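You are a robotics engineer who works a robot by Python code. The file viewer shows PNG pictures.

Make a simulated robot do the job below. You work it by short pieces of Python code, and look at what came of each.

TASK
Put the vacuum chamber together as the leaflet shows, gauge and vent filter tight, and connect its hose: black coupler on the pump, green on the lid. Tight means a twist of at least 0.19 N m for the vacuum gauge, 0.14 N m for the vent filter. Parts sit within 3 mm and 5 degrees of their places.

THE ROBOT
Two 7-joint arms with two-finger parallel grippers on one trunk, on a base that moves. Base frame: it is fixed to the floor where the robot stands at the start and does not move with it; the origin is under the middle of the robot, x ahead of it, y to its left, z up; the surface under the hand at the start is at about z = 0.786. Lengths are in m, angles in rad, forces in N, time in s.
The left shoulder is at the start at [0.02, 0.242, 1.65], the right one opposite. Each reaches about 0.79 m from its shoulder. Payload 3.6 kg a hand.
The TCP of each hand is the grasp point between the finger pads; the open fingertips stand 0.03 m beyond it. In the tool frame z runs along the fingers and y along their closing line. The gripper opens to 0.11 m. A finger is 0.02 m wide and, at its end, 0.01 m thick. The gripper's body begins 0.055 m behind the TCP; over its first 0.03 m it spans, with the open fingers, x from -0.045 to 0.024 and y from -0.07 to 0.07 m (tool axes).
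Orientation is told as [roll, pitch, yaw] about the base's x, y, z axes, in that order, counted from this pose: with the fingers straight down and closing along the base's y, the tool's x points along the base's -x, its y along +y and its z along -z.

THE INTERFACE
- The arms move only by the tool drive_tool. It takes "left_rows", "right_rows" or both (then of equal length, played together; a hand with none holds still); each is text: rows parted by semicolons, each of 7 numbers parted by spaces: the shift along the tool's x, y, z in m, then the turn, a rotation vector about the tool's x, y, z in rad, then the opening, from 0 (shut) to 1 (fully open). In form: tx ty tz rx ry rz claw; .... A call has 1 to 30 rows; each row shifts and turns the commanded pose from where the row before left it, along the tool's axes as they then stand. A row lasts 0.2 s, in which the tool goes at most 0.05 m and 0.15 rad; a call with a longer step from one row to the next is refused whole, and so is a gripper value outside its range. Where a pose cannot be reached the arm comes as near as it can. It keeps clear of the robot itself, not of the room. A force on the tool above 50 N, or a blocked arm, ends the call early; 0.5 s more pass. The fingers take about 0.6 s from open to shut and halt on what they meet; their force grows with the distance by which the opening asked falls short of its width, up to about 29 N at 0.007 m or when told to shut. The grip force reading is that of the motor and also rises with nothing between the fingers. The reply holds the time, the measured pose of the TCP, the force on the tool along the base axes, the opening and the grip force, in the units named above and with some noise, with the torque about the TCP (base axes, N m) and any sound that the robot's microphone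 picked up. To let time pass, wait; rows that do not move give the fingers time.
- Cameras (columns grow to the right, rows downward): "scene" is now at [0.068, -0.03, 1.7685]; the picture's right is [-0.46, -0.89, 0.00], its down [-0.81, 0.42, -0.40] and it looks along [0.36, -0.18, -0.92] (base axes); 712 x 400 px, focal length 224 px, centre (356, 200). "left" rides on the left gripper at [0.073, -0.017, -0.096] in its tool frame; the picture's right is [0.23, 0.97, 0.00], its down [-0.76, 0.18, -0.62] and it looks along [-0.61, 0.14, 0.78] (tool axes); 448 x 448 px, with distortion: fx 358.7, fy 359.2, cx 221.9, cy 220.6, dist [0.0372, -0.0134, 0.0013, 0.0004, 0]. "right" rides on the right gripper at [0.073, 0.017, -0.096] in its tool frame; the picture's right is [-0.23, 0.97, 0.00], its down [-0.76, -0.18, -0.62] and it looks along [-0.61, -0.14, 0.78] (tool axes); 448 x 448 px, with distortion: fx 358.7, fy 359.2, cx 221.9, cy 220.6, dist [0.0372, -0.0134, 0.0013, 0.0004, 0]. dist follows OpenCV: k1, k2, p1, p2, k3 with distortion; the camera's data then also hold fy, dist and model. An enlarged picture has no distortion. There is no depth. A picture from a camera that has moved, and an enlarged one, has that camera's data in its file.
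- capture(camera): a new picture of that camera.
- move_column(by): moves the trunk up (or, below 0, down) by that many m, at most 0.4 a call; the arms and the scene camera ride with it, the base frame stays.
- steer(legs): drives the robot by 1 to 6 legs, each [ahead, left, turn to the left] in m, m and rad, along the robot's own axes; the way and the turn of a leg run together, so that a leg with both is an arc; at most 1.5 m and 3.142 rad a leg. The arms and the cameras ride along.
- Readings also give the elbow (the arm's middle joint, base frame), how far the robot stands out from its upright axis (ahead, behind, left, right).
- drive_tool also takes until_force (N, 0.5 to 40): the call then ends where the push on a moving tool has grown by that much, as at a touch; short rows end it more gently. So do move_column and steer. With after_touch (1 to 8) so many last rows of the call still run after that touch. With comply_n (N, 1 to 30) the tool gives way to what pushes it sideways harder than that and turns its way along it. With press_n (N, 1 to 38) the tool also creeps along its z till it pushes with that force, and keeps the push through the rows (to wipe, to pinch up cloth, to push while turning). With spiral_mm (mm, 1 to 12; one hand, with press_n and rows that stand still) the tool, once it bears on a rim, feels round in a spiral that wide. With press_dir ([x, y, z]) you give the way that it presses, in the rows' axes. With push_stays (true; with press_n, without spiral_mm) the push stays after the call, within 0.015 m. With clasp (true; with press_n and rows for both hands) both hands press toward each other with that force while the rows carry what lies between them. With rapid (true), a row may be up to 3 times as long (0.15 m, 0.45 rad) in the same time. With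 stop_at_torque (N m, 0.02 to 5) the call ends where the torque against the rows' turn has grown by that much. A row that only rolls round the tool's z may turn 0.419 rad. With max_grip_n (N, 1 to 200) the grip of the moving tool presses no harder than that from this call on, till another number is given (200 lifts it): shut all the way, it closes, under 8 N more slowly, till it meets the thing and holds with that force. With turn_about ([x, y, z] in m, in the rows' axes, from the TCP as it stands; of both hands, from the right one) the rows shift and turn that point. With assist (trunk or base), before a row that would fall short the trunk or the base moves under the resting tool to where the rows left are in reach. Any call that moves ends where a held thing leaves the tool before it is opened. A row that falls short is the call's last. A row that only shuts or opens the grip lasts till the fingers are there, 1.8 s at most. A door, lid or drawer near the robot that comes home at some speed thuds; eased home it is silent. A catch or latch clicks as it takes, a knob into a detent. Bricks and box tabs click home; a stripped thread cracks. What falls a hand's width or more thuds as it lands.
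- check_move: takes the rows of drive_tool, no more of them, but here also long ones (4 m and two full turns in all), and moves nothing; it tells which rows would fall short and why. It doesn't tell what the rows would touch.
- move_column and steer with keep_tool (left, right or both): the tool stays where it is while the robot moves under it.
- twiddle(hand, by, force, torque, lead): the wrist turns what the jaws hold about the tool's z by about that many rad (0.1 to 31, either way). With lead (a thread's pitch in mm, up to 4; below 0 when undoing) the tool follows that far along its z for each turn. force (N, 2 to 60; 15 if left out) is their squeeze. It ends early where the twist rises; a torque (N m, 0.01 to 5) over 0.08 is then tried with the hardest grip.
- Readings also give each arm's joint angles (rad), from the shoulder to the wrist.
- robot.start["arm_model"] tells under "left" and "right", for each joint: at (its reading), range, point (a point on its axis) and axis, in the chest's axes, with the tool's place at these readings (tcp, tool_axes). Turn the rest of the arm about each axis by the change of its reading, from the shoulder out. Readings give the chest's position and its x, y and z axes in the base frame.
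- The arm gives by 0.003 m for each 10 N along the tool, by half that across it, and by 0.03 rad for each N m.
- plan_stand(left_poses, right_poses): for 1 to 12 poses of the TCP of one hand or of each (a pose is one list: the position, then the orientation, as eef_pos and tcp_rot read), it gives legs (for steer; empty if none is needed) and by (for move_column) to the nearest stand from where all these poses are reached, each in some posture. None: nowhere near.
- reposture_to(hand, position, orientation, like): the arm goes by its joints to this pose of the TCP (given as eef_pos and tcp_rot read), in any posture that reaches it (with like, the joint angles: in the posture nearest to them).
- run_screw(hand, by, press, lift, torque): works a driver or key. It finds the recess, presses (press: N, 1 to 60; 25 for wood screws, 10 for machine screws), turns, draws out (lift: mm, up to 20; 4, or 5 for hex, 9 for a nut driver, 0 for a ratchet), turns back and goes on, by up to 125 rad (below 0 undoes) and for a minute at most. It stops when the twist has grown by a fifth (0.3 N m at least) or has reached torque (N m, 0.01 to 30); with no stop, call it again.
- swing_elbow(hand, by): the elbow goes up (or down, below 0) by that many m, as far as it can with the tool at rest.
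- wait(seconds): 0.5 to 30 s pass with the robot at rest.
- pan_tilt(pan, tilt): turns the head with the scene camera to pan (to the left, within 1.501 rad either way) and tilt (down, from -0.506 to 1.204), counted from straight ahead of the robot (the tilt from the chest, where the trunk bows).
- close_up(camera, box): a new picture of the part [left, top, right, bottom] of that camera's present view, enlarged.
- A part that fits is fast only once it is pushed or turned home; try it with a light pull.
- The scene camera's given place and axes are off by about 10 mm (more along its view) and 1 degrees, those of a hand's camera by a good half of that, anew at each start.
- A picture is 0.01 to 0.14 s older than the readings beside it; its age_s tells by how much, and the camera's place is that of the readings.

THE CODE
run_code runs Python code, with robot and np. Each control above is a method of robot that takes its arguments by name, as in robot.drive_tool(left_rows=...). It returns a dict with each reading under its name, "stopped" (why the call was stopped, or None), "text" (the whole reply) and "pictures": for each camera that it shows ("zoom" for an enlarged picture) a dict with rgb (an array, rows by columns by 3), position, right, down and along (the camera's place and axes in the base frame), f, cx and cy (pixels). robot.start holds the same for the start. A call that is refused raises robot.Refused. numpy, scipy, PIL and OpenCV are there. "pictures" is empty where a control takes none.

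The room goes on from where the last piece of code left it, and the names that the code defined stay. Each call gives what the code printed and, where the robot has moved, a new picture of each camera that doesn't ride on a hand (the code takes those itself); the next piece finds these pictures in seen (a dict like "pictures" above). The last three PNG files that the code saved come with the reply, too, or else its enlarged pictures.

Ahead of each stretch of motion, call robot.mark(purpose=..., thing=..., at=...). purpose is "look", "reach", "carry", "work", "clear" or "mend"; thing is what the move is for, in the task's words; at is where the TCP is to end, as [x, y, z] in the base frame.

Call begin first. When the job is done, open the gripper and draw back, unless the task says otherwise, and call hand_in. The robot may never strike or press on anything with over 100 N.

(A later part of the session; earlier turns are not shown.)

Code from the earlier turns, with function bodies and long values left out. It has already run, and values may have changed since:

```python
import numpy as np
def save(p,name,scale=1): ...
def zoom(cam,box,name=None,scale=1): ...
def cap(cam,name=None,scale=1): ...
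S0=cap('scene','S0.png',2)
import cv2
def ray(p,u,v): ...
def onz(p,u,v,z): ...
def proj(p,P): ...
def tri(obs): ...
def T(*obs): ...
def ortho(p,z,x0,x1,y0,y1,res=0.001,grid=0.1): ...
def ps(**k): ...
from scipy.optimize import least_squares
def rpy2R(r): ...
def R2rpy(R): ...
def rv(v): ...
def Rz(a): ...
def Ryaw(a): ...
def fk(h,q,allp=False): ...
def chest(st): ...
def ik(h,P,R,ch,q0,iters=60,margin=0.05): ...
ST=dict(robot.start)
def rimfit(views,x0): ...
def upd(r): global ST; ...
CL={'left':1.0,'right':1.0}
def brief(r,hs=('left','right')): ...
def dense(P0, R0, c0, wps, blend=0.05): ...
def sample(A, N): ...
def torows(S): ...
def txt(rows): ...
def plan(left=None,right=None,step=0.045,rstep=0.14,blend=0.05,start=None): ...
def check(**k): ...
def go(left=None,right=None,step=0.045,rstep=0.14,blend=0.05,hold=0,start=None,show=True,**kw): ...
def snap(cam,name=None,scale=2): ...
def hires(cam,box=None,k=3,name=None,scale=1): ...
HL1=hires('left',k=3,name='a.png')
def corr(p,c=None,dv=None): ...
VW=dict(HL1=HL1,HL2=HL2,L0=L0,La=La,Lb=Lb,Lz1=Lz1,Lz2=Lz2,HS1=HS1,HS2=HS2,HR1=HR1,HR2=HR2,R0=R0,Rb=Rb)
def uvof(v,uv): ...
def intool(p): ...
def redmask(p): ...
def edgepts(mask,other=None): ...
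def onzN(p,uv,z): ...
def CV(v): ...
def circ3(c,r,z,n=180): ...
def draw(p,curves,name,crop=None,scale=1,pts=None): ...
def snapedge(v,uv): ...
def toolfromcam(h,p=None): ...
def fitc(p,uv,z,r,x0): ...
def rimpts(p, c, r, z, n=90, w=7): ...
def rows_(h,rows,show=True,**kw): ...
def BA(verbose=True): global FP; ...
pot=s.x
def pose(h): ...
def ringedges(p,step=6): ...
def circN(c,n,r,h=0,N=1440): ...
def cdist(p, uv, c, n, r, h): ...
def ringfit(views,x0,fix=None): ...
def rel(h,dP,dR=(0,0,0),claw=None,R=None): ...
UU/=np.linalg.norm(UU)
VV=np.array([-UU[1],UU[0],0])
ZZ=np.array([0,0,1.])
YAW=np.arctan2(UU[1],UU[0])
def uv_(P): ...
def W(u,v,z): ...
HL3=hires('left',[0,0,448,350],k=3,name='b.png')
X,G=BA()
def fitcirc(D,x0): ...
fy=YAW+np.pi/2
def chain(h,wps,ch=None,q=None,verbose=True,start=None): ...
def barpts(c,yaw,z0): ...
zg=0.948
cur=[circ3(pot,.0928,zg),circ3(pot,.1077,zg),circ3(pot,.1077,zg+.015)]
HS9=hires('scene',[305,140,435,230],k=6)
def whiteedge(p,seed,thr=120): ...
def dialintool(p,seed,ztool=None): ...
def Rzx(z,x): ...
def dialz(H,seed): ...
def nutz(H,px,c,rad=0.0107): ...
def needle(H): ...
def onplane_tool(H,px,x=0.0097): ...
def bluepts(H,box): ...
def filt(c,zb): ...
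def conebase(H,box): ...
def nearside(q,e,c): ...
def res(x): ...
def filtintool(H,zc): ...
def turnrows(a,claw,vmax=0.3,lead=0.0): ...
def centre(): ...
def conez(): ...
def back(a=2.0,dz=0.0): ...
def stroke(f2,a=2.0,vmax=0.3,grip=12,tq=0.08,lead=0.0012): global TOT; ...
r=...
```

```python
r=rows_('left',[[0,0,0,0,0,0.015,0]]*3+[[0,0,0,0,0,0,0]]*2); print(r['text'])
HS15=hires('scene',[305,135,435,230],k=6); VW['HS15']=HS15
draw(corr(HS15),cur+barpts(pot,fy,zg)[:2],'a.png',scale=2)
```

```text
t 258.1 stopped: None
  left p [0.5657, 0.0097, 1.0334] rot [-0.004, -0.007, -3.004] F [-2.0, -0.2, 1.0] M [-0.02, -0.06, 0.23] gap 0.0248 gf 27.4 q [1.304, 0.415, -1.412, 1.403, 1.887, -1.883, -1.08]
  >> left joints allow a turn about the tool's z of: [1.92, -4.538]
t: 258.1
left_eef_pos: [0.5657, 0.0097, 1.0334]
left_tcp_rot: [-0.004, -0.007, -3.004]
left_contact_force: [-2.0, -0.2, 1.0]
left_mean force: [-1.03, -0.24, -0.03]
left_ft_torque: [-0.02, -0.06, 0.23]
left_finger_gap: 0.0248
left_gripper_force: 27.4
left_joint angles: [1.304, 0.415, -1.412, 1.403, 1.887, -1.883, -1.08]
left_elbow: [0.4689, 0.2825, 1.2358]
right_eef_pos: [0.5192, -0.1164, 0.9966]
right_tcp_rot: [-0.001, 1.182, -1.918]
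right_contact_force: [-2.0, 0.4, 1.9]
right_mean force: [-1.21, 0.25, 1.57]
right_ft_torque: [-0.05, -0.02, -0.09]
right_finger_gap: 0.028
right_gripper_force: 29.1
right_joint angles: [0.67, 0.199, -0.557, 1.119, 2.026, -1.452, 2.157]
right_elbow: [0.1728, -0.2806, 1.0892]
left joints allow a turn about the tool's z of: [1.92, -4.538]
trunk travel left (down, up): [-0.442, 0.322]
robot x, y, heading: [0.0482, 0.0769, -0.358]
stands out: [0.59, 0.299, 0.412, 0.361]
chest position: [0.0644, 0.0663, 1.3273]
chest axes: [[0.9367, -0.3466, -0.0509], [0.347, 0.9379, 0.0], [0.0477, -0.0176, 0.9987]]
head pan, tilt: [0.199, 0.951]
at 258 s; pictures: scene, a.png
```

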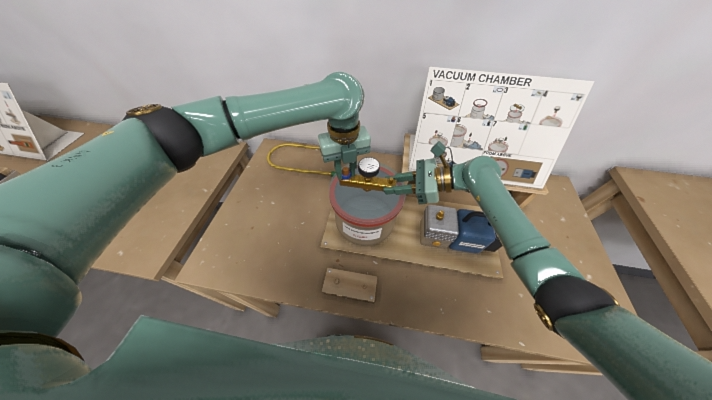

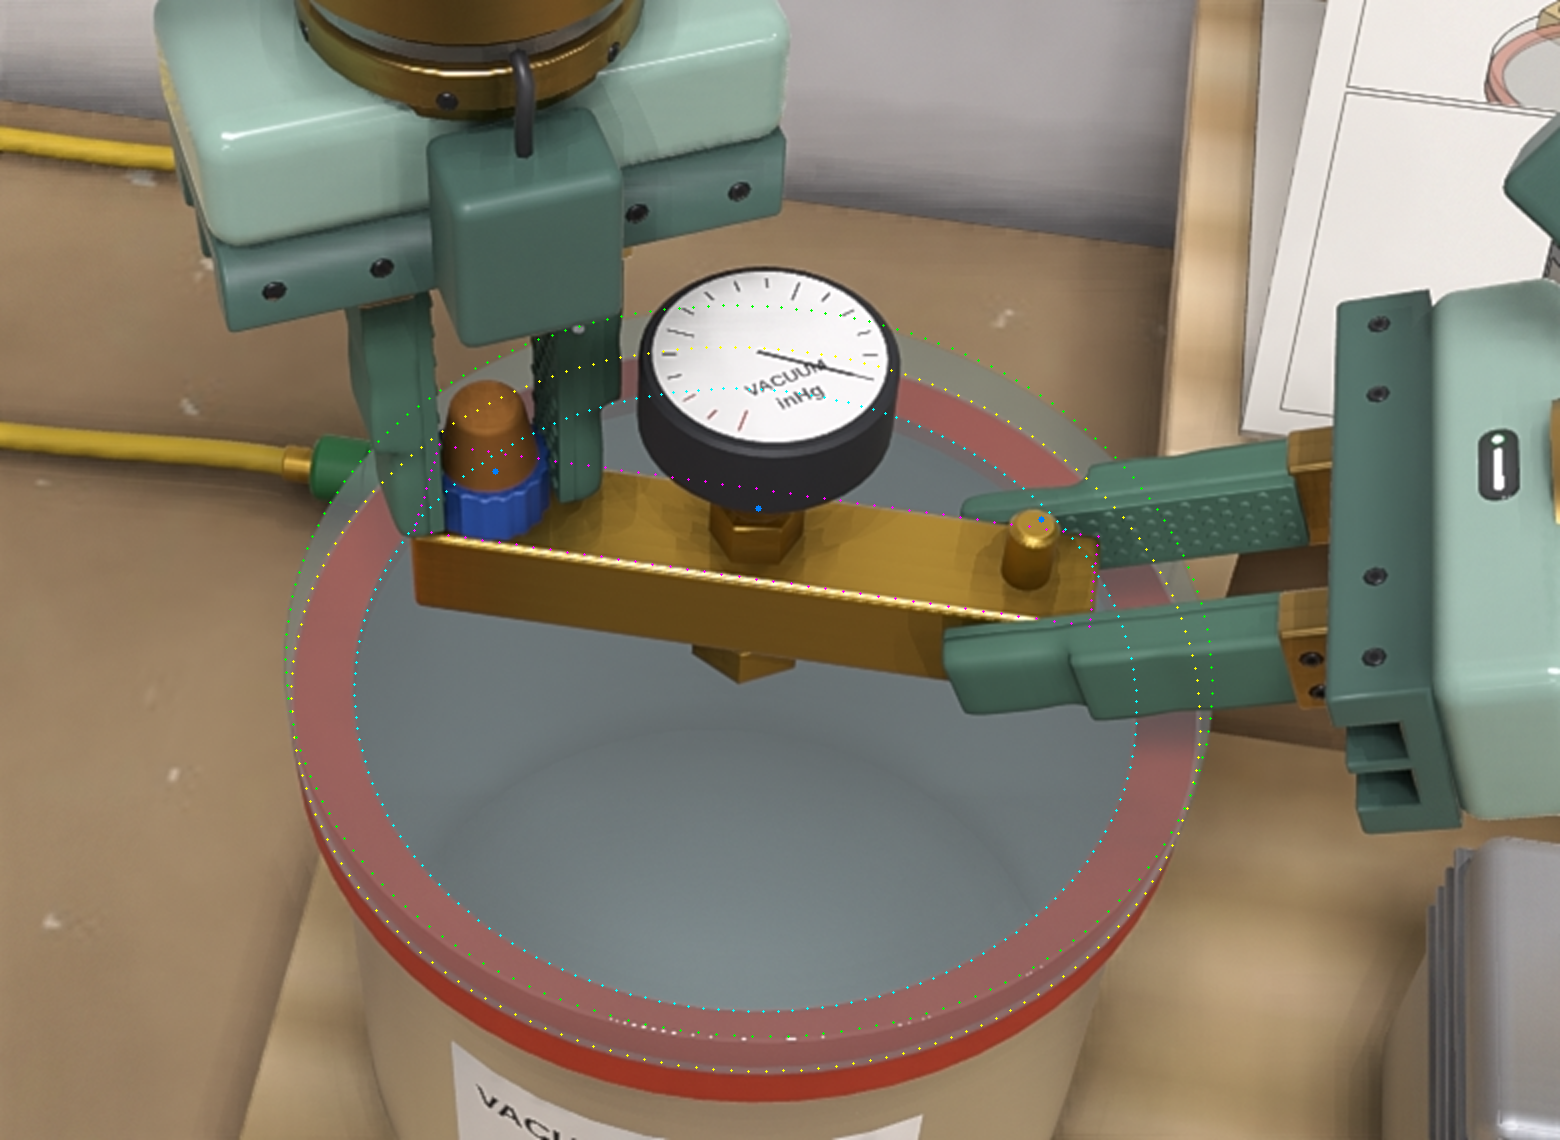

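```python
def cyl(c0,ax,r,L,n=40):
    ax=np.array(ax)/np.linalg.norm(ax); a=np.cross(ax,ZZ if abs(ax[2])<0.9 else UU); a/=np.linalg.norm(a); b=np.cross(ax,a); t=np.linspace(0,2*np.pi,n)
    ring=np.cos(t)[:,None]*a+np.sin(t)[:,None]*b
    return np.vstack([c0+ax*s+r*ring for s in(0,L/2,L)])
print('black mid',[uv_(tri(o)[0]) for o in([(CV('HL1'),187,753),(CV('HS7'),717,125),(CV('Lz2'),125/2,423/2)],)])
print('black ferrule',uv_(tri([(CV('HL1'),221,766),(CV('HS7'),688,121),(CV('Lz2'),172/2,441/2)])[0]))
print('green mid',uv_(tri([(CV('HL1'),232,607),(CV('HL3'),457,867),(CV('HS1'),449,224)])[0]))
print('green ferrule',uv_(tri([(CV('HL1'),270,621),(CV('HL3'),517,873),(CV('HS1'),424,229)])[0]))
q=CV('HL3')
for nm,px in(('g open end',(410,865)),('g back',(503,870)),('fer end',(531,874)),('top',(457,838)),('bot',(457,896))): print(nm,uv_(onz(q,*px,0.793)))
q=CV('HL1'); hose0=np.array([uv_(onz(q,*px,0.785)) for px in[(230,769),(350,805),(500,857),(560,864),(620,843),(644,800),(620,755),(540,716),(400,665),(280,625)]]); print(hose0, np.linalg.norm(np.diff(hose0,axis=0),axis=1).sum())
print('stand corner',uv_(tri([(CV('HS1'),688,181),(CV('HS7'),1009,249),(CV('R0'),762/2,545/2)])[0]),uv_(tri([(CV('HS1'),688,181),(CV('HS3'),722,103),(CV('HS7'),1009,249)])[0]))
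print('leaflet top-left',uv_(tri([(corr(dict(S0,cam='scene')),642/2,168/2),(corr(dict(seen['scene'],cam='scene')),430,66.5)])[0]))
print('pump handle',uv_(tri([(CV('HS7'),1410,445),(CV('R0'),478/2,318/2)])[0]), 'pnip',uv_(X['pnip']))
q=CV('HR6'); print('nipple dia',np.linalg.norm(onz(q,116,698,.929)-onz(q,175,703,.929)),'hex top',tri([(q,187,619),(CV('Rb'),522/2,582/2)]))
b0=W(0.853,0.288,0.793); draw(CV('HL1'),[cyl(b0,VV,0.013,0.04)],'a.png',crop=[120,690,280,820],scale=6); draw(corr(HS9),[cyl(b0,VV,0.013,0.04)],'b.png',crop=[170,25,290,105],scale=8)
```

```text
black mid [array([0.8483, 0.2866, 0.7915])]
black ferrule [0.8479 0.3104 0.7923]
green mid [0.7101 0.286  0.7904]
green ferrule [0.7058 0.3099 0.7942]
g open end [0.7075 0.2675 0.793 ]
g back [0.7056 0.304  0.793 ]
fer end [0.7066 0.315  0.793 ]
top [0.6893 0.286  0.793 ]
bot [0.7241 0.2858 0.793 ]
[[0.8559 0.316  0.785 ]
 [0.8518 0.4012 0.785 ]
 [0.8535 0.5174 0.785 ]
 [0.8397 0.5604 0.785 ]
 [0.7974 0.5903 0.785 ]
 [0.7485 0.586  0.785 ]
 [0.7167 0.552  0.785 ]
 [0.7092 0.4894 0.785 ]
 [0.7107 0.3925 0.785 ]
 [0.7147 0.3155 0.785 ]] 0.6312658875797246
stand corner [0.6653 0.04   0.8968] [0.666  0.0409 0.8853]
leaflet top-left [0.8182 0.022  1.1675]
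pump handle [ 0.5139 -0.1762  0.9366] pnip [ 0.5083 -0.073   0.9302]
nipple dia 0.011103090864275385 hex top (array([ 0.4492, -0.2368,  0.9074]), [0.0020548818979522236, 0.002054881897952239])
at 258 s; pictures: a.png, b.png
```

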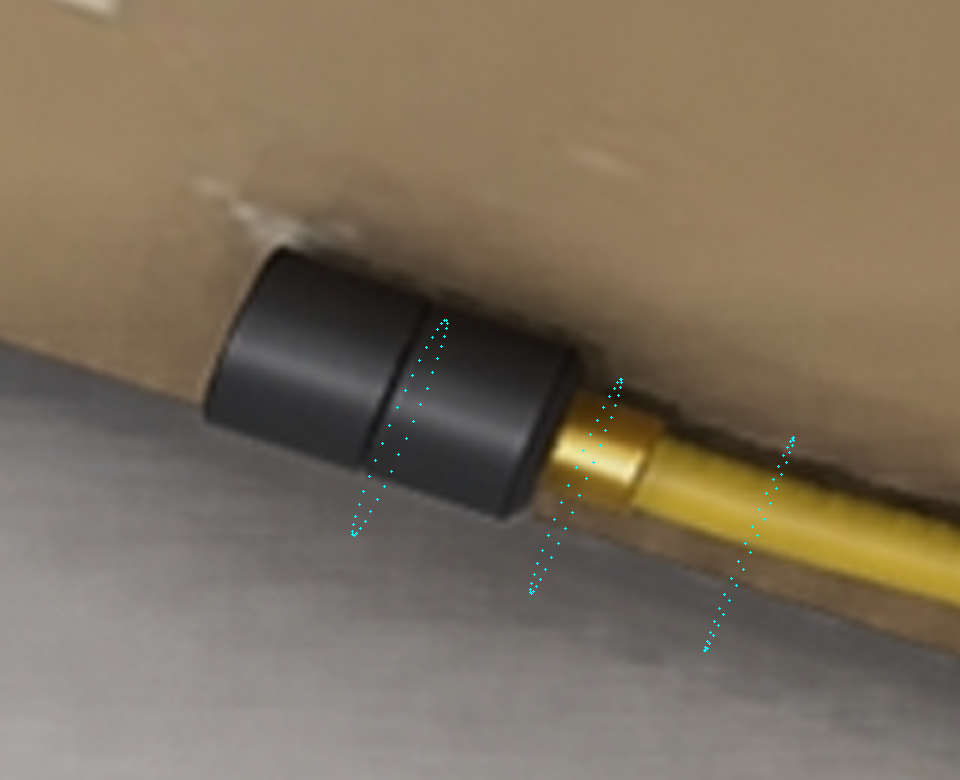

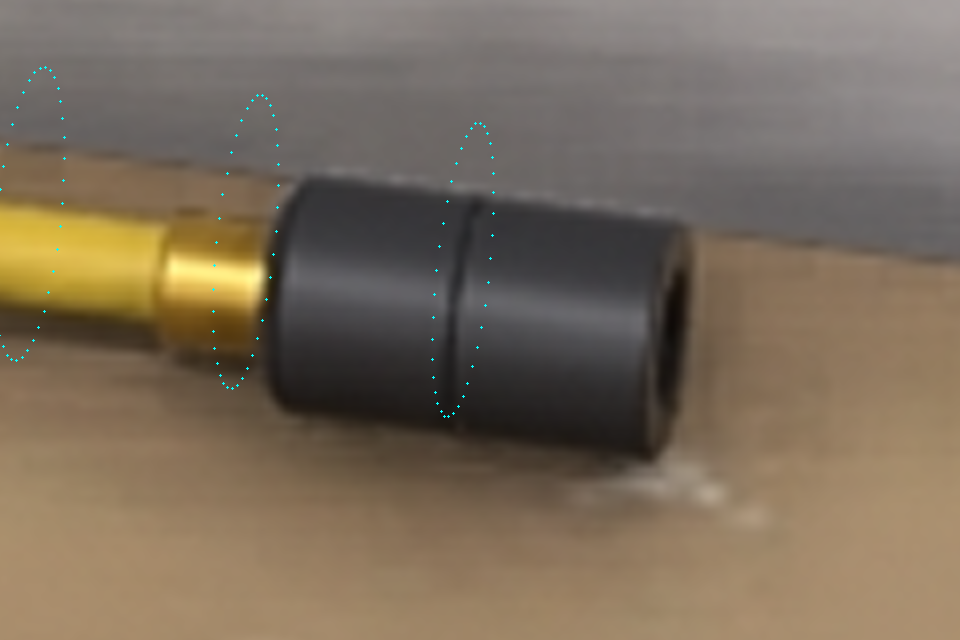

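```python
q=CV('HS7')
for px in[(382,962),(398,910),(218,930)]: print('leg foot',uv_(onz(q,*px,0.0)))
q=corr(dict(seen['scene'],cam='scene'))
for px in[(275,316),(279,306),(483,360),(482,347)]: print('leg foot',uv_(onz(q,*px,0.0)))
for px in[(360,335),(320,337),(290,345),(400,347),(430,362)]: print('base edge',uv_(onz(q,*px,0.25)))
def chest_at(ub,vb,phi,z):
    b=max(0,0.385*(1.4625-z)); Rb=Rz(YAW+phi); return W(ub,vb,z)+Rb@np.array([0.377*b,0,0]),Rb@rv([0,b,0])
print(chest_at(0.019,0.0887,-0.01,1.3273),chest(ST))
def Rgrasp(alpha,theta,cdir):
    # cdir: horizontal direction of the coupler's opening; camera on the hose side
    c=np.array(cdir,float); c/=np.linalg.norm(c); y=np.cross(-ZZ,-c)
    dn=-ZZ*np.cos(theta)+y*np.sin(theta)
    return Rzx(dn*np.cos(alpha)+c*np.sin(alpha),-c)
al=np.radians(25); Rg=Rgrasp(al,np.radians(10),-VV); print([uv_(Rg[:,i]) for i in range(3)])
Gb=W(0.848,0.288,0.791); Pg=Gb-0.027*Rg[:,2]
def Rplace(az,alpha=al):
    h=np.cos(az)*UU+np.sin(az)*VV; return Rzx(h*np.cos(alpha)-ZZ*np.sin(alpha),ZZ)
ub,vb,phi=0.065,0.20,np.radians(-42)
b0=uv_(np.array(ST['robot x, y, heading'])*[1,1,0]); ph0=ST['robot x, y, heading'][2]-YAW
Ppre=W(0.74,0.345,1.08)
Rpre=Rz(ph0-phi)@Rg; Ppre0=W(b0[0],b0[1],0)+Rz(ph0-phi)@(Ppre-W(ub,vb,0)); print('pre-steer',uv_(Ppre0))
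P,R=pose('left')
w1=[(P+[0,0,0.075]+0.004*VV,R,0.30),(W(0.50,0.36,1.13),Ryaw(-2.3),0.32),(Ppre0,Rpre,0.32)]
q1=chain('left',w1)
ch=chest_at(ub,vb,phi,1.15)
q2=chain('left',[(Ppre+[0,0,-0.177],Rg),(Pg+[0,0,0.04],Rg),(Pg,Rg),(Pg+[0,0,0.1]-0.03*UU,Rg)],ch=ch,q=q1,start=(Ppre+[0,0,-0.177],Rg))
print('shoulder',uv_(ch[0]+ch[1]@np.array([0.0196,0.242,0])))
ps(left_poses=[[float(x) for x in np.r_[Pg,R2rpy(Rg)]]])
```

```text
leg foot [0.2505 0.5845 0.    ]
leg foot [0.3061 0.5867 0.    ]
leg foot [0.2485 0.786  0.    ]
leg foot [0.2557 0.596  0.    ]
leg foot [0.3104 0.593  0.    ]
leg foot [ 0.2517 -0.568   0.    ]
leg foot [ 0.3109 -0.5712  0.    ]
base edge [0.2301 0.0964 0.25  ]
base edge [0.19   0.2762 0.25  ]
base edge [0.1363 0.4012 0.25  ]
base edge [ 0.216  -0.0889  0.25  ]
base edge [ 0.184  -0.2217  0.25  ]
(array([0.0665, 0.07  , 1.3273]), array([[ 0.9353,  0.3504,  0.0487],
       [-0.3499,  0.9366, -0.0182],
       [-0.052 ,  0.    ,  0.9986]])) (array([0.0644, 0.0663, 1.3273]), array([[ 0.9367,  0.347 ,  0.0477],
       [-0.3466,  0.9379, -0.0176],
       [-0.0509,  0.    ,  0.9987]]))
[array([ 0.0734,  0.9063, -0.4162]), array([0.9848, 0.    , 0.1736]), array([ 0.1574, -0.4226, -0.8925])]
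pre-steer [0.4293 0.6441 1.08  ]
[ 1.45  0.45 -1.41  1.47  2.09 -2.02 -0.98] err 0.0000 elbow uvz [0.35  0.434 1.282] wrist [0.528 0.207 1.298]
[ 1.53  0.88 -1.47  1.69  2.16 -1.97 -0.5 ] err 0.0000 elbow uvz [0.28  0.548 1.31 ] wrist [0.5  0.36 1.32]
[ 1.21  1.61 -1.42  1.55  2.19 -1.08 -0.79] err 0.0000 elbow uvz [0.078 0.639 1.324] wrist [0.354 0.684 1.25 ]
[ 1.22  1.7  -1.41  1.65  2.19 -1.03 -0.8 ] err 0.0000 elbow uvz [0.478 0.575 1.158] wrist [0.71  0.425 1.073]
[ 1.25  1.26 -1.38  1.    2.28 -1.16 -1.  ] err 0.0001 elbow uvz [0.551 0.476 1.101] wrist [0.814 0.38  1.025]
[ 1.17  1.2  -1.38  0.91  2.32 -1.08 -1.11] err 0.0001 elbow uvz [0.554 0.463 1.083] wrist [0.814 0.38  0.985]
[ 1.35  1.43 -1.37  1.29  2.21 -1.23 -0.78] err 0.0001 elbow uvz [0.532 0.515 1.128] wrist [0.784 0.38  1.085]
shoulder [0.2751 0.3365 1.1476]
legs: [[0.075, 0.225, 0.0], [0.0, 0.0, -1.047]]
by: -0.2
at 258 s; pictures: scene
```

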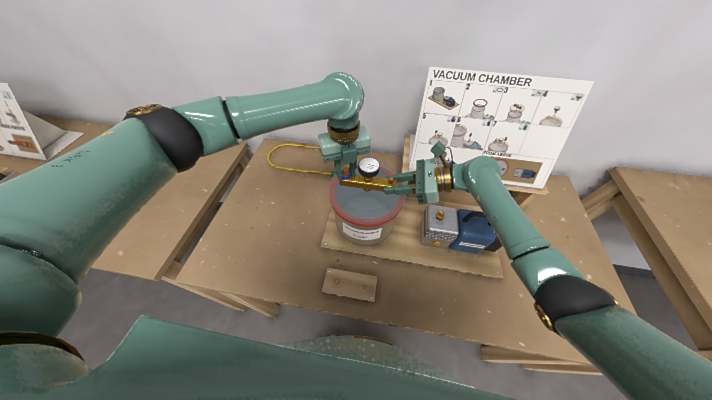

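```python
ub,vb,phi=0.065,0.18,np.radians(-42)
Rpre=Rz(ph0-phi)@Rg; Ppre0=W(b0[0],b0[1],0)+Rz(ph0-phi)@(Ppre-W(ub,vb,0)); print('pre-steer',uv_(Ppre0))
P,R=pose('left'); Pr,Rr=pose('right')
w1=[(P+[0,0,0.075]+0.003*VV,R,0.30),(W(0.50,0.38,1.12),Ryaw(-2.3),0.32),(Ppre0,Rpre,0.32)]
wr=[(Pr-0.07*Rr[:,2],Rr,0.42),(W(0.36,-0.26,1.10),Rr,0.42)]
CL['left']=0.30; CL['right']=0.42
check(left=w1,right=wr,blend=0.025)
robot.mark(purpose='clear',thing='vent filter',at=[float(x) for x in Ppre0])
r=upd(robot.drive_tool(left_rows='0 0 0 0 0 -0.005 0.30; 0 0 0 0 0 0 0.30; 0 0 0 0 0 0 0.30',right_rows='0 0 0 0 0 0 0.42; 0 0 0 0 0 0 0.42; 0 0 0 0 0 0 0.42')); brief(r)
if r['left_finger_gap']>0.031 and r['right_finger_gap']>0.04:
    r=go(left=w1,right=wr,blend=0.025)
HS16=hires('scene',[305,135,435,230],k=6); VW['HS16']=HS16
draw(corr(HS16),cur+barpts(pot,fy,zg)[:2],'a.png',scale=2)
```

```text
pre-steer [0.416  0.6591 1.08  ]
18 rows: every row is in reach
t 259.5 stopped: None
  left p [0.566, 0.01, 1.0335] rot [-0.004, -0.007, -3.004] F [0.4, 0.6, 0.1] M [0.0, -0.01, 0.02] gap 0.033 gf 0.0 q [1.302, 0.415, -1.414, 1.403, 1.885, -1.881, -1.082]
  right p [0.5192, -0.1165, 0.9965] rot [-0.002, 1.182, -1.92] F [-0.2, 0.2, -0.7] M [0.0, 0.01, 0.01] gap 0.0461 gf 0.0 q [0.668, 0.201, -0.557, 1.121, 2.026, -1.452, 2.159]
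  >> left joints allow a turn about the tool's z of: [1.92, -4.538]
  >> right joints allow a turn about the tool's z of: [0.873, -5.236]
18 rows
t 263.7 stopped: None
  left p [0.6173, 0.4784, 1.0794] rot [0.193, -0.434, -1.274] F [0.7, 0.5, 0.0] M [-0.01, -0.01, 0.01] gap 0.0339 gf 0.1 q [1.143, 1.642, -1.389, 1.524, 2.243, -1.065, -0.871]
  right p [0.2513, -0.3649, 1.1008] rot [-0.001, 1.182, -1.918] F [0.1, -0.4, 1.0] M [0.01, 0.01, 0.0] gap 0.0461 gf 0.0 q [-0.047, 1.131, 0.012, 1.705, 2.85, -1.758, 2.129]
  >> left joints allow a turn about the tool's z of: [2.094, -3.84]
  >> right joints allow a turn about the tool's z of: [0.873, -5.76]
  err left [ 0.0009  0.0013 -0.0018] [-0.0038 -0.0008  0.0034]
  err right [-0.      0.0009  0.0009] [-0.0023  0.0017 -0.0015]
at 264 s; pictures: scene, a.png
```

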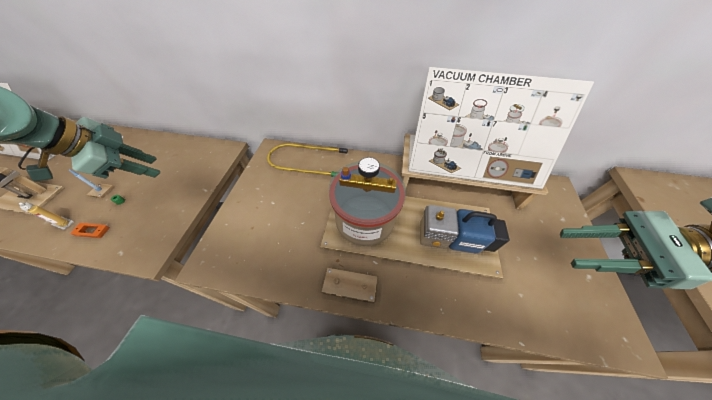

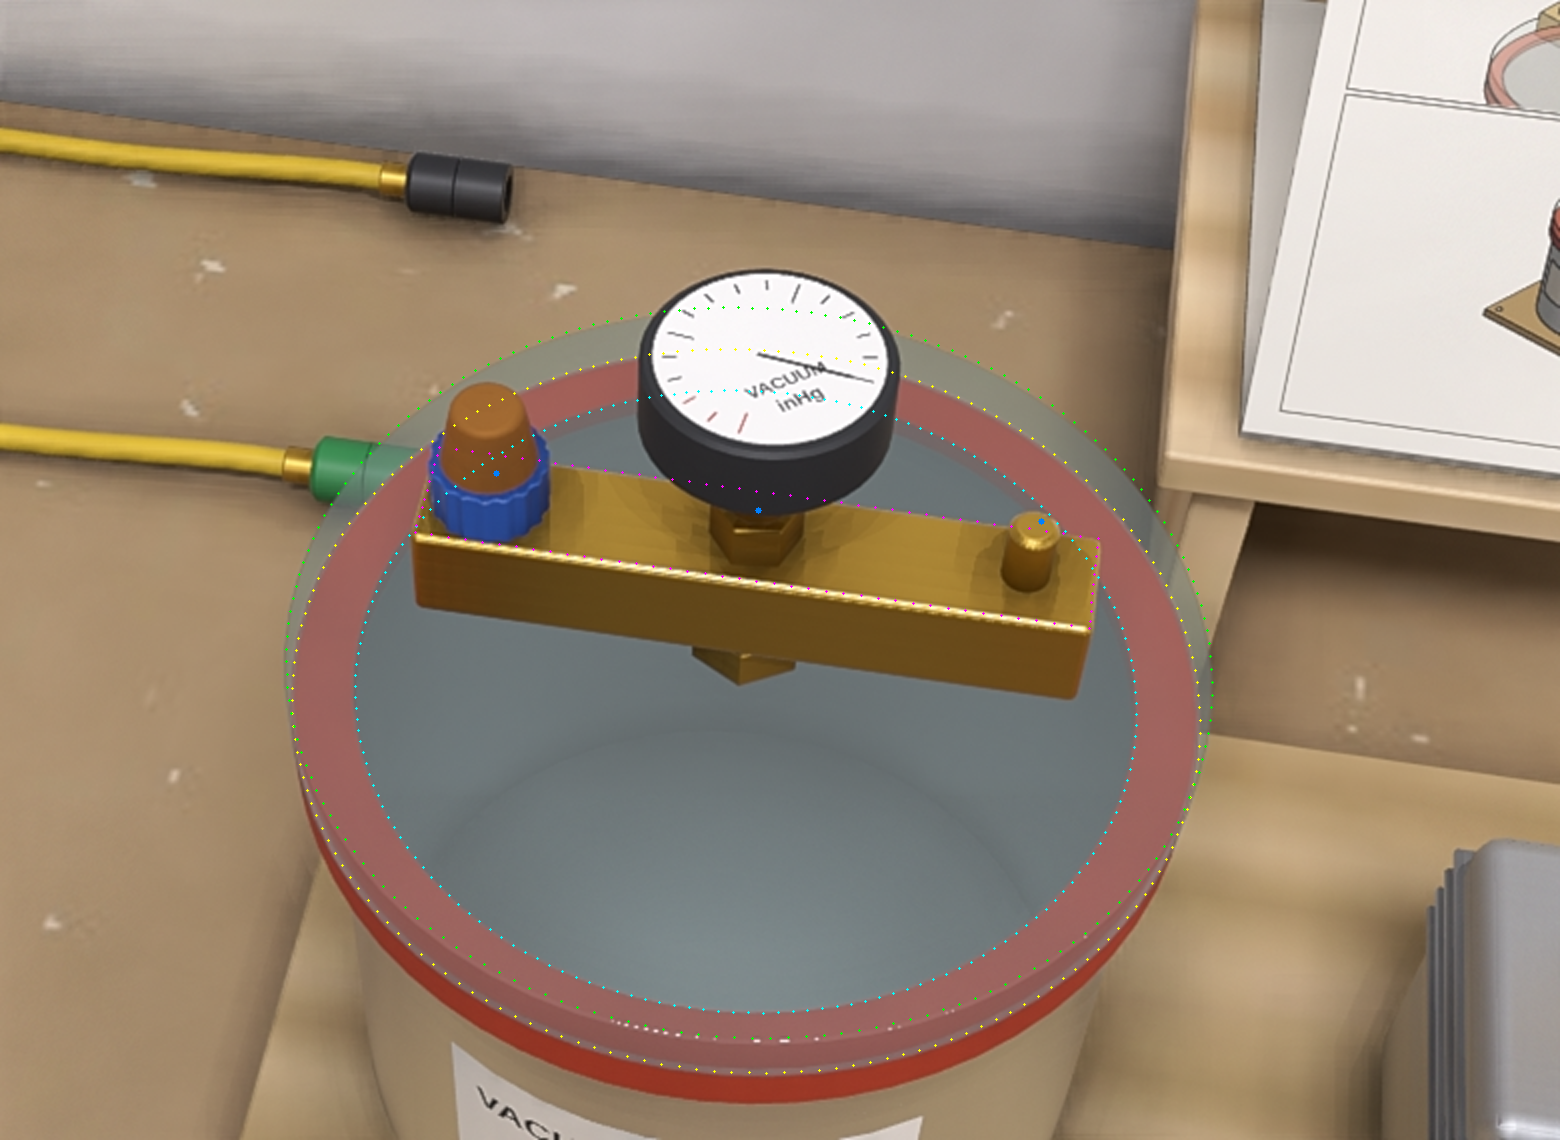

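```python
def steerto(ub,vb,phi,**kw):
    x,y,h=ST['robot x, y, heading']; d=W(ub,vb,0)[:2]-[x,y]; th=YAW+phi-h
    al_=Rz(-h-th/2)[:2,:2]@d/np.sinc(th/2/np.pi); print('leg',al_,th)
    r=upd(robot.steer(legs=[[float(al_[0]),float(al_[1]),float(th)]],**kw))
    x,y,h=r['robot x, y, heading']; print('base',uv_([x,y]),np.degrees(h-YAW),r['stopped'],r['stands out'])
    for hh in('left','right'): print(hh,uv_(r[hh+'_eef_pos']),'elbow',uv_(r[hh+'_elbow']),r[hh+'_contact_force'])
    return r
robot.mark(purpose='reach',thing='black coupler',at=[float(x) for x in Pg])
r=steerto(ub-0.003,vb,phi)
r=upd(robot.pan_tilt(pan=0.75,tilt=0.8))
```

```text
leg [0.007  0.1029] -0.7230403216988609
base [0.0636 0.1781] -42.05498551634556 None [0.43, 0.274, 0.669, 0.597]
left [0.7398 0.3409 1.0796] elbow [0.4664 0.5575 1.3309] [-0.2, -0.9, 0.2]
right [ 0.0872 -0.3059  1.0999] elbow [-0.2518 -0.2519  1.1917] [0.2, 0.0, 0.0]
at 267 s; pictures: scene
```

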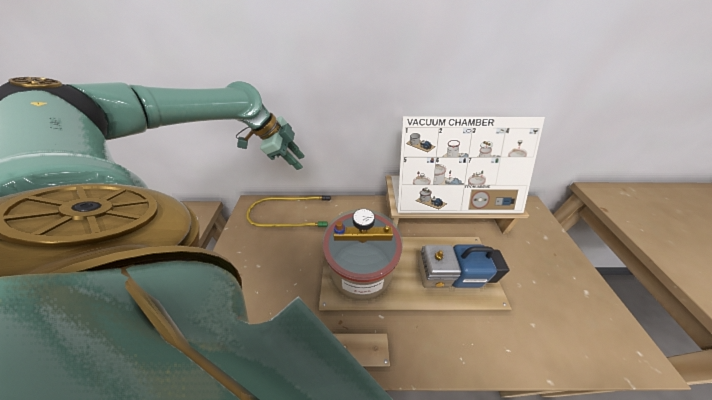

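```python
r=upd(robot.move_column(by=-0.16)); print(r['text']); print(uv_(r['left_eef_pos']),uv_(r['left_elbow']))
HL16=hires('left',[0,0,448,340],k=3,name='a.png'); VW['HL16']=HL16
```

```text
t: 269.9
left_eef_pos: [0.8128, 0.0707, 0.92]
left_tcp_rot: [0.19, -0.434, -2.002]
left_contact_force: [0.8, 0.1, 0.2]
left_ft_torque: [0.03, 0.0, -0.01]
left_finger_gap: 0.0339
left_gripper_force: 0.1
left_joint angles: [0.794, 1.794, -1.093, 1.639, 2.37, -0.897, -1.025]
left_elbow: [0.6354, 0.3491, 1.2111]
right_eef_pos: [-0.0215, -0.3184, 0.9409]
right_tcp_rot: [0.0, 1.182, -2.645]
right_contact_force: [-0.1, -1.1, -0.2]
right_ft_torque: [0.02, -0.03, 0.01]
right_finger_gap: 0.0461
right_gripper_force: 0.1
right_joint angles: [-0.246, 1.145, 0.258, 1.833, 2.857, -1.714, 2.08]
right_elbow: [-0.3219, -0.1549, 1.0457]
trunk travel left (down, up): [-0.282, 0.481]
robot x, y, heading: [0.1204, 0.1457, -1.081]
stands out: [0.43, 0.274, 0.672, 0.599]
chest position: [0.1469, 0.0943, 1.1709]
chest axes: [[0.4647, -0.8705, -0.162], [0.8822, 0.4709, -0.0001], [0.0764, -0.1429, 0.9868]]
head pan, tilt: [0.75, 0.801]
[0.74   0.3436 0.92  ] [0.4783 0.5449 1.2111]
at 270 s; pictures: scene, a.png
```

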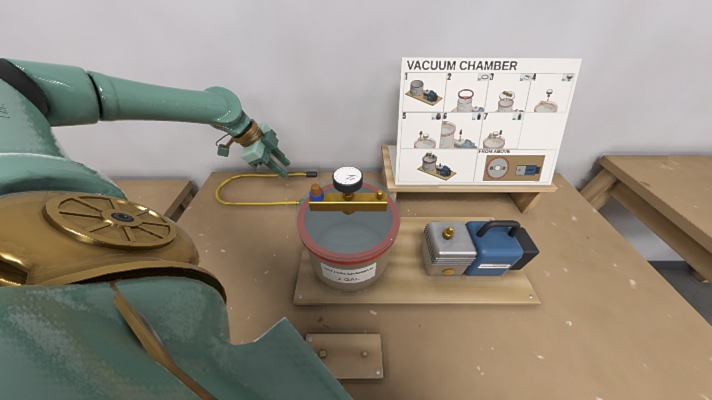

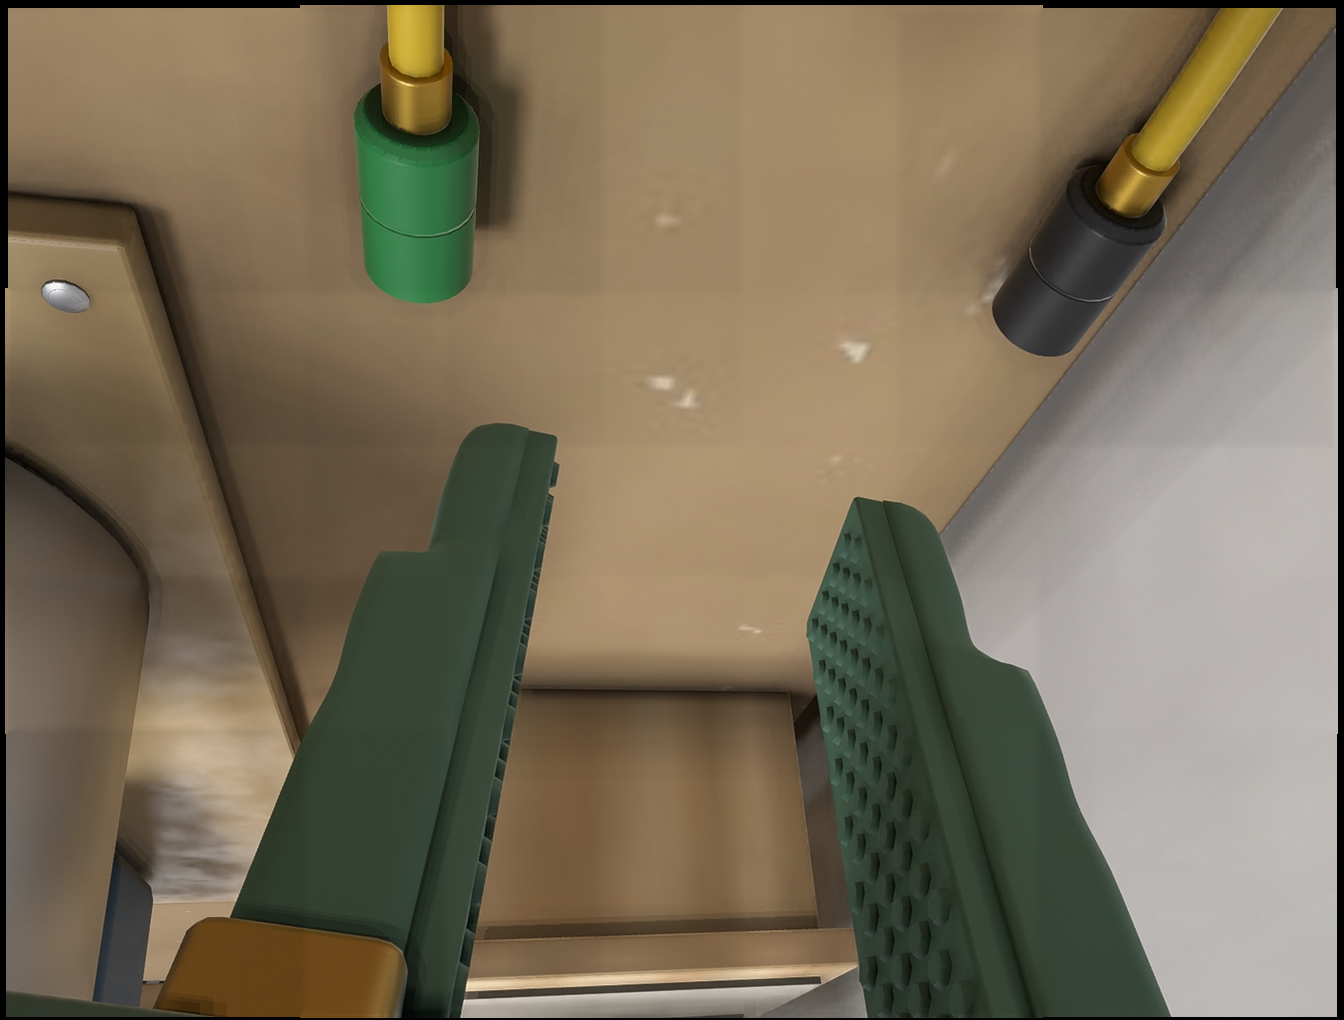

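```python
def colmask(H,col):
    a=cv2.GaussianBlur(H['rgb'],(0,0),0.7).astype(float); r,g,b=a[...,0],a[...,1],a[...,2]
    if col=='black': return (b>r*0.93)&(g<r*1.22+3)&(a.max(2)<135)&~((g>b*1.08+2))
    return (g>r*1.55)&(g>b*1.25)&(g>35)
def coupedges(H,col,c,rad=0.03):
    q=corr(H); uv=proj(q,c)[0]; s=q['f']*rad/((c-q['position'])@q['along'])
    m=colmask(H,col); yy,xx=np.mgrid[:m.shape[0],:m.shape[1]]; m&=np.hypot(xx-uv[0],yy-uv[1])<s
    m=cv2.morphologyEx(m.astype(np.uint8),cv2.MORPH_CLOSE,np.ones((5,5))); m=cv2.morphologyEx(m,cv2.MORPH_OPEN,np.ones((3,3)))
    cs,_=cv2.findContours(m,cv2.RETR_EXTERNAL,cv2.CHAIN_APPROX_NONE); c_=max(cs,key=cv2.contourArea)[:,0,:].astype(float)
    ce=c_.mean(0); c_+=0.5*(c_-ce)/np.linalg.norm(c_-ce,axis=1)[:,None]
    return q,c_[::max(1,len(c_)//120)]
def coupprofile(c,ax,r,L,n=48):
    # ax points toward the opening; c is the middle of the sleeve
    ax=ax/np.linalg.norm(ax); a=np.cross(ax,[0.3,0.5,0.8]); a/=np.linalg.norm(a); b=np.cross(ax,a); t=np.linspace(0,2*np.pi,n,endpoint=False)
    ring=np.cos(t)[:,None]*a+np.sin(t)[:,None]*b
    return np.vstack([c+ax*L/2+r*ring,c-ax*(L/2-0.0015)+r*ring,c-ax*L/2+(r-0.0015)*ring])
def hulldist(q,e,pts):
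    from scipy.spatial import ConvexHull
    eq=ConvexHull(proj(q,pts)).equations; dep=(pts.mean(0)-q['position'])@q['along']
    return (e@eq[:,:2].T+eq[:,2]).max(1)*dep/q['f']
CR,CLn=0.0108,0.036
def fitcoup(Hs,col,c0,ax0,free=False,wz=0,w=None,wax=0.0):
    Es=[coupedges(H,col,c0) for H in Hs]; ax0=np.array(ax0,float); a=np.cross(ax0,[0.3,0.5,0.8]); a/=np.linalg.norm(a); b=np.cross(ax0,a)
    def un(x): 
        ax=ax0+x[3]*a+x[4]*b; return x[:3],ax/np.linalg.norm(ax),(x[5] if free else CR),(x[6] if free else CLn)
    def res(x):
        c,ax,r,L=un(x); pts=coupprofile(c,ax,r,L)
        return np.concatenate([hulldist(q,e,pts)*(1 if w is None else w[i]) for i,(q,e) in enumerate(Es)]+[np.full(30,(c[2]-c0[2])*wz),np.full(15,x[3]*wax),np.full(15,x[4]*wax)])
    x=np.r_[c0,0,0,CR,CLn] if free else np.r_[c0,0,0]
    for fs in(0.001,0.00025): x=least_squares(res,x,loss='cauchy',f_scale=fs,x_scale=np.r_[[.001]*3,.05,.05,.001,.001][:len(x)]).x
    c,ax,r,L=un(x); print(col,'c',uv_(c),'ax',uv_(ax),'r %.4f L %.4f'%(r,L),'res %.5f'%np.median(np.abs(res(x))))
    return c,ax,r,L
def showcoup(H,c,ax,name,rad=0.04,size=800,extra=[]):
    q=corr(H); uv=proj(q,c)[0]; s=q['f']*rad/((c-q['position'])@q['along'])
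    draw(q,[coupprofile(c,ax,CR,CLn)]+extra,name,crop=[max(0,uv[0]-s),max(0,uv[1]-s),uv[0]+s,uv[1]+s],scale=size/2/s)
g=fitcoup([HL16,HL3,HL1],'green',W(.709,.286,.791),-VV,free=True,w=[1,.6,.4])
CR,CLn=g[2],g[3]
cb,ab,_,_=fitcoup([HL16,HL1,HS9],'black',W(.848,.286,.791),-VV,w=[1,.4,.4])
cb1,ab1,_,_=fitcoup([HL16],'black',W(.848,.286,.78+CR),-VV,wz=3)
showcoup(HL16,g[0],g[1],'a.png'); showcoup(HL16,cb1,ab1,'b.png')
print('spot tI',uv_(X['tI']),uv_(onz(corr(HL16),855,349,.78)))
```

```text
green c [0.7077 0.2866 0.7915] ax [-0.0049 -0.9999  0.012 ] r 0.0099 L 0.0341 res 0.00018
black c [0.8469 0.2875 0.7998] ax [ 0.2087 -0.926  -0.3145] r 0.0099 L 0.0341 res 0.00110
black c [0.8526 0.2793 0.7899] ax [ 0.1737 -0.9074 -0.3828] r 0.0099 L 0.0341 res 0.00061
spot tI [0.8159 0.2422 0.7799] [0.8149 0.2431 0.78  ]
at 270 s; pictures: a.png, b.png
```

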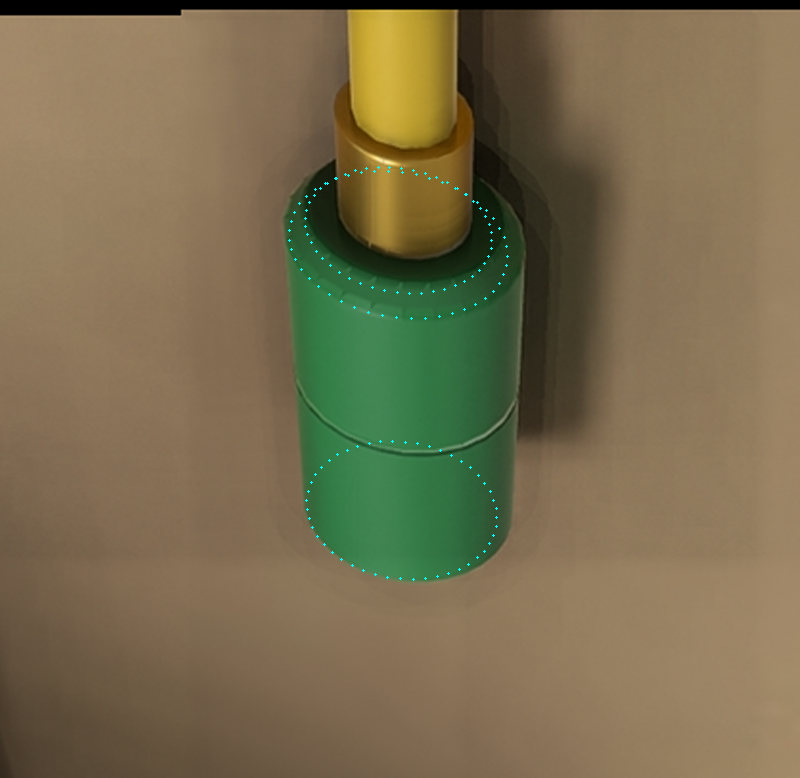

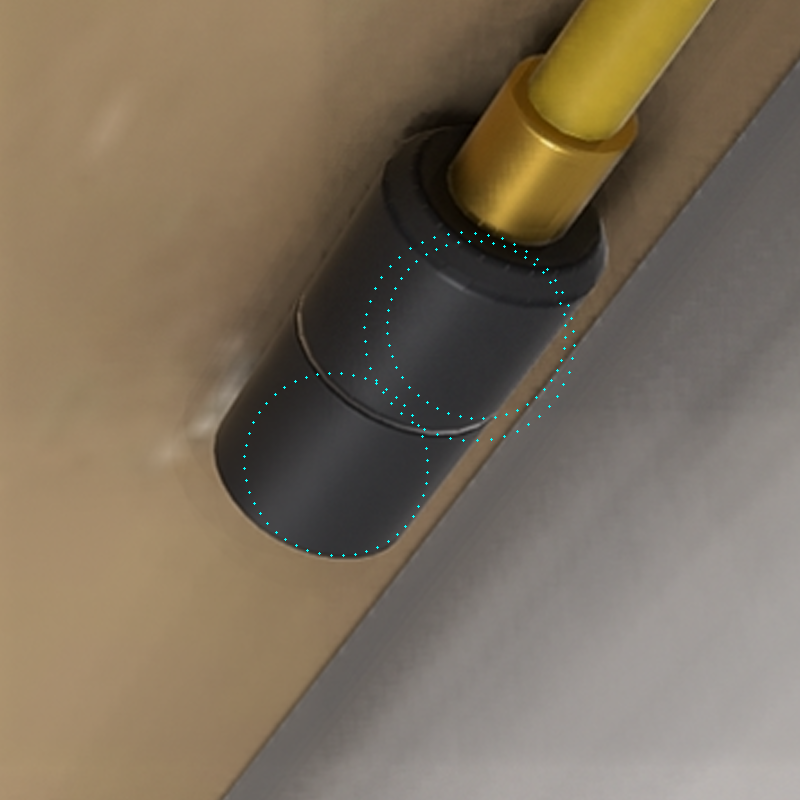

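```python
from scipy.spatial import ConvexHull
def trackedges(H,pts,wmm=1.5,excl=None,n=110):
    q=corr(H); uv=proj(q,pts); hv=uv[ConvexHull(uv).vertices]; dep=(pts.mean(0)-q['position'])@q['along']; ppm=q['f']/dep/1000
    seg=np.r_[0,np.cumsum(np.linalg.norm(np.diff(np.vstack([hv,hv[:1]]),axis=0),axis=1))]; hv2=np.vstack([hv,hv[:1]])
    f=lambda s:np.c_[np.interp(s%seg[-1],seg,hv2[:,0]),np.interp(s%seg[-1],seg,hv2[:,1])]
    s=np.linspace(0,seg[-1],n,endpoint=False); p=f(s); t=f(s+2)-f(s-2); t/=np.linalg.norm(t,axis=1)[:,None]; nn=np.c_[t[:,1],-t[:,0]]
    im=cv2.GaussianBlur(H['rgb'].astype(np.float32),(0,0),0.9); ts=np.arange(-wmm*ppm,wmm*ppm+.01,0.25); out=[]
    ex=None if excl is None else [ConvexHull(proj(q,e)).equations for e in excl]
    for a,b in zip(p,nn):
        if ex is not None and any((e[:,:2]@a+e[:,2]).max()<2 for e in ex): continue
        c=(a+ts[:,None]*b).astype(np.float32)
        if c.min()<9 or c[:,0].max()>im.shape[1]-9 or c[:,1].max()>im.shape[0]-9: continue
        v=cv2.remap(im,c[None,:,0],c[None,:,1],cv2.INTER_LINEAR)[0]; g=np.linalg.norm(np.gradient(v,axis=0),axis=1)*4
        i=np.argmax(g*(1-0.3*(ts/ts[-1])**2))
        if g[i]>4 and 0<i<len(ts)-1: out.append(c[i])
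    return q,np.array(out,float)
def tube(c,ax,r,s0,s1,n=24):
    ax=ax/np.linalg.norm(ax); a=np.cross(ax,[0.3,0.5,0.8]); a/=np.linalg.norm(a); b=np.cross(ax,a); t=np.linspace(0,2*np.pi,n,endpoint=False)
    ring=np.cos(t)[:,None]*a+np.sin(t)[:,None]*b
    return np.vstack([c+ax*s0+r*ring,c+ax*s1+r*ring])
def fingerboxes(h,gap,PR=None):
    P,R=pose(h) if PR is None else PR; out=[]
    for s in(-1,1):
        out.append(np.array([P+R@np.array([x,s*y,z]) for x in(-.0105,.0105) for y,z in((gap/2-.0005,.031),(gap/2+.011,.031),(gap/2-.0005,-.05),(gap/2+.016,-.05),(gap/2+.016,.004))]))
    return out
def fitcoup(Hs,c0,ax0,free=False,wz=0,w=None,wax=0.0,excl=None,wins=(3,1.5,0.8),tag='',prior=None,quiet=False):
    c=np.array(c0,float); ax=np.array(ax0,float); r,L=CR,CLn; a=np.cross(ax,[0.3,0.5,0.8]); a/=np.linalg.norm(a); b=np.cross(ax,a)
    def un(x): 
        ax=ax0+x[3]*a+x[4]*b; return x[:3],ax/np.linalg.norm(ax),(x[5] if free else CR),(x[6] if free else CLn)
    x=np.r_[c0,0,0,CR,CLn] if free else np.r_[c0,0,0]
    for wm in wins:
        c,ax,r,L=un(x)
        Es=[trackedges(H,coupprofile(c,ax,r,L),wm,[tube(c,ax,0.0068,-L/2,-L/2-0.03)]+([] if excl is None else excl[i])) for i,H in enumerate(Hs)]
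        def res(x):
            c,ax,r,L=un(x); pts=coupprofile(c,ax,r,L)
            return np.concatenate([hulldist(q,e,pts)*(1 if w is None else w[i]) for i,(q,e) in enumerate(Es) if len(e)]+[np.full(30,(c[2]-c0[2])*wz),np.full(15,x[3]*wax),np.full(15,x[4]*wax)]+([] if prior is None else [prior(c,ax)]))
        x=least_squares(res,x,loss='cauchy',f_scale=wm*0.0002,x_scale=np.r_[[.001]*3,.05,.05,.001,.001][:len(x)]).x
    c,ax,r,L=un(x)
    if not quiet: print(tag,'c',uv_(c),'ax',uv_(ax),'r %.4f L %.4f'%(r,L),'res %.5f'%np.median(np.abs(res(x)[:-60])),[len(e) for q,e in Es])
    return c,ax,r,L
CR,CLn=0.011,0.036
g=fitcoup([HL16,HL3,HL1],W(.7085,.286,.791),-VV,free=True,w=[1,.6,.4],tag='green')
CR,CLn=g[2],g[3]
cb,ab,_,_=fitcoup([HL16,HL1,HS9],W(.848,.286,.791),-VV,w=[1,.4,.4],tag='black')
cb1,ab1,_,_=fitcoup([HL16],W(.848,.286,.78+CR),-VV,wz=1,tag='black1')
showcoup(HL16,g[0],g[1],'a.png'); showcoup(HL16,cb1,ab1,'b.png')
```

```text
green c [0.7083 0.286  0.7897] ax [-0.006  -1.      0.0079] r 0.0111 L 0.0349 res 0.00011 [93, 96, 94]
black c [0.8486 0.2863 0.79  ] ax [-0.0091 -0.9998  0.0203] r 0.0111 L 0.0349 res 0.00011 [95, 89, 94]
black1 c [0.8477 0.2872 0.7911] ax [ 0.0307 -0.9993 -0.0225] r 0.0111 L 0.0349 res 0.00013 [94]
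at 270 s; pictures: a.png, b.png
```

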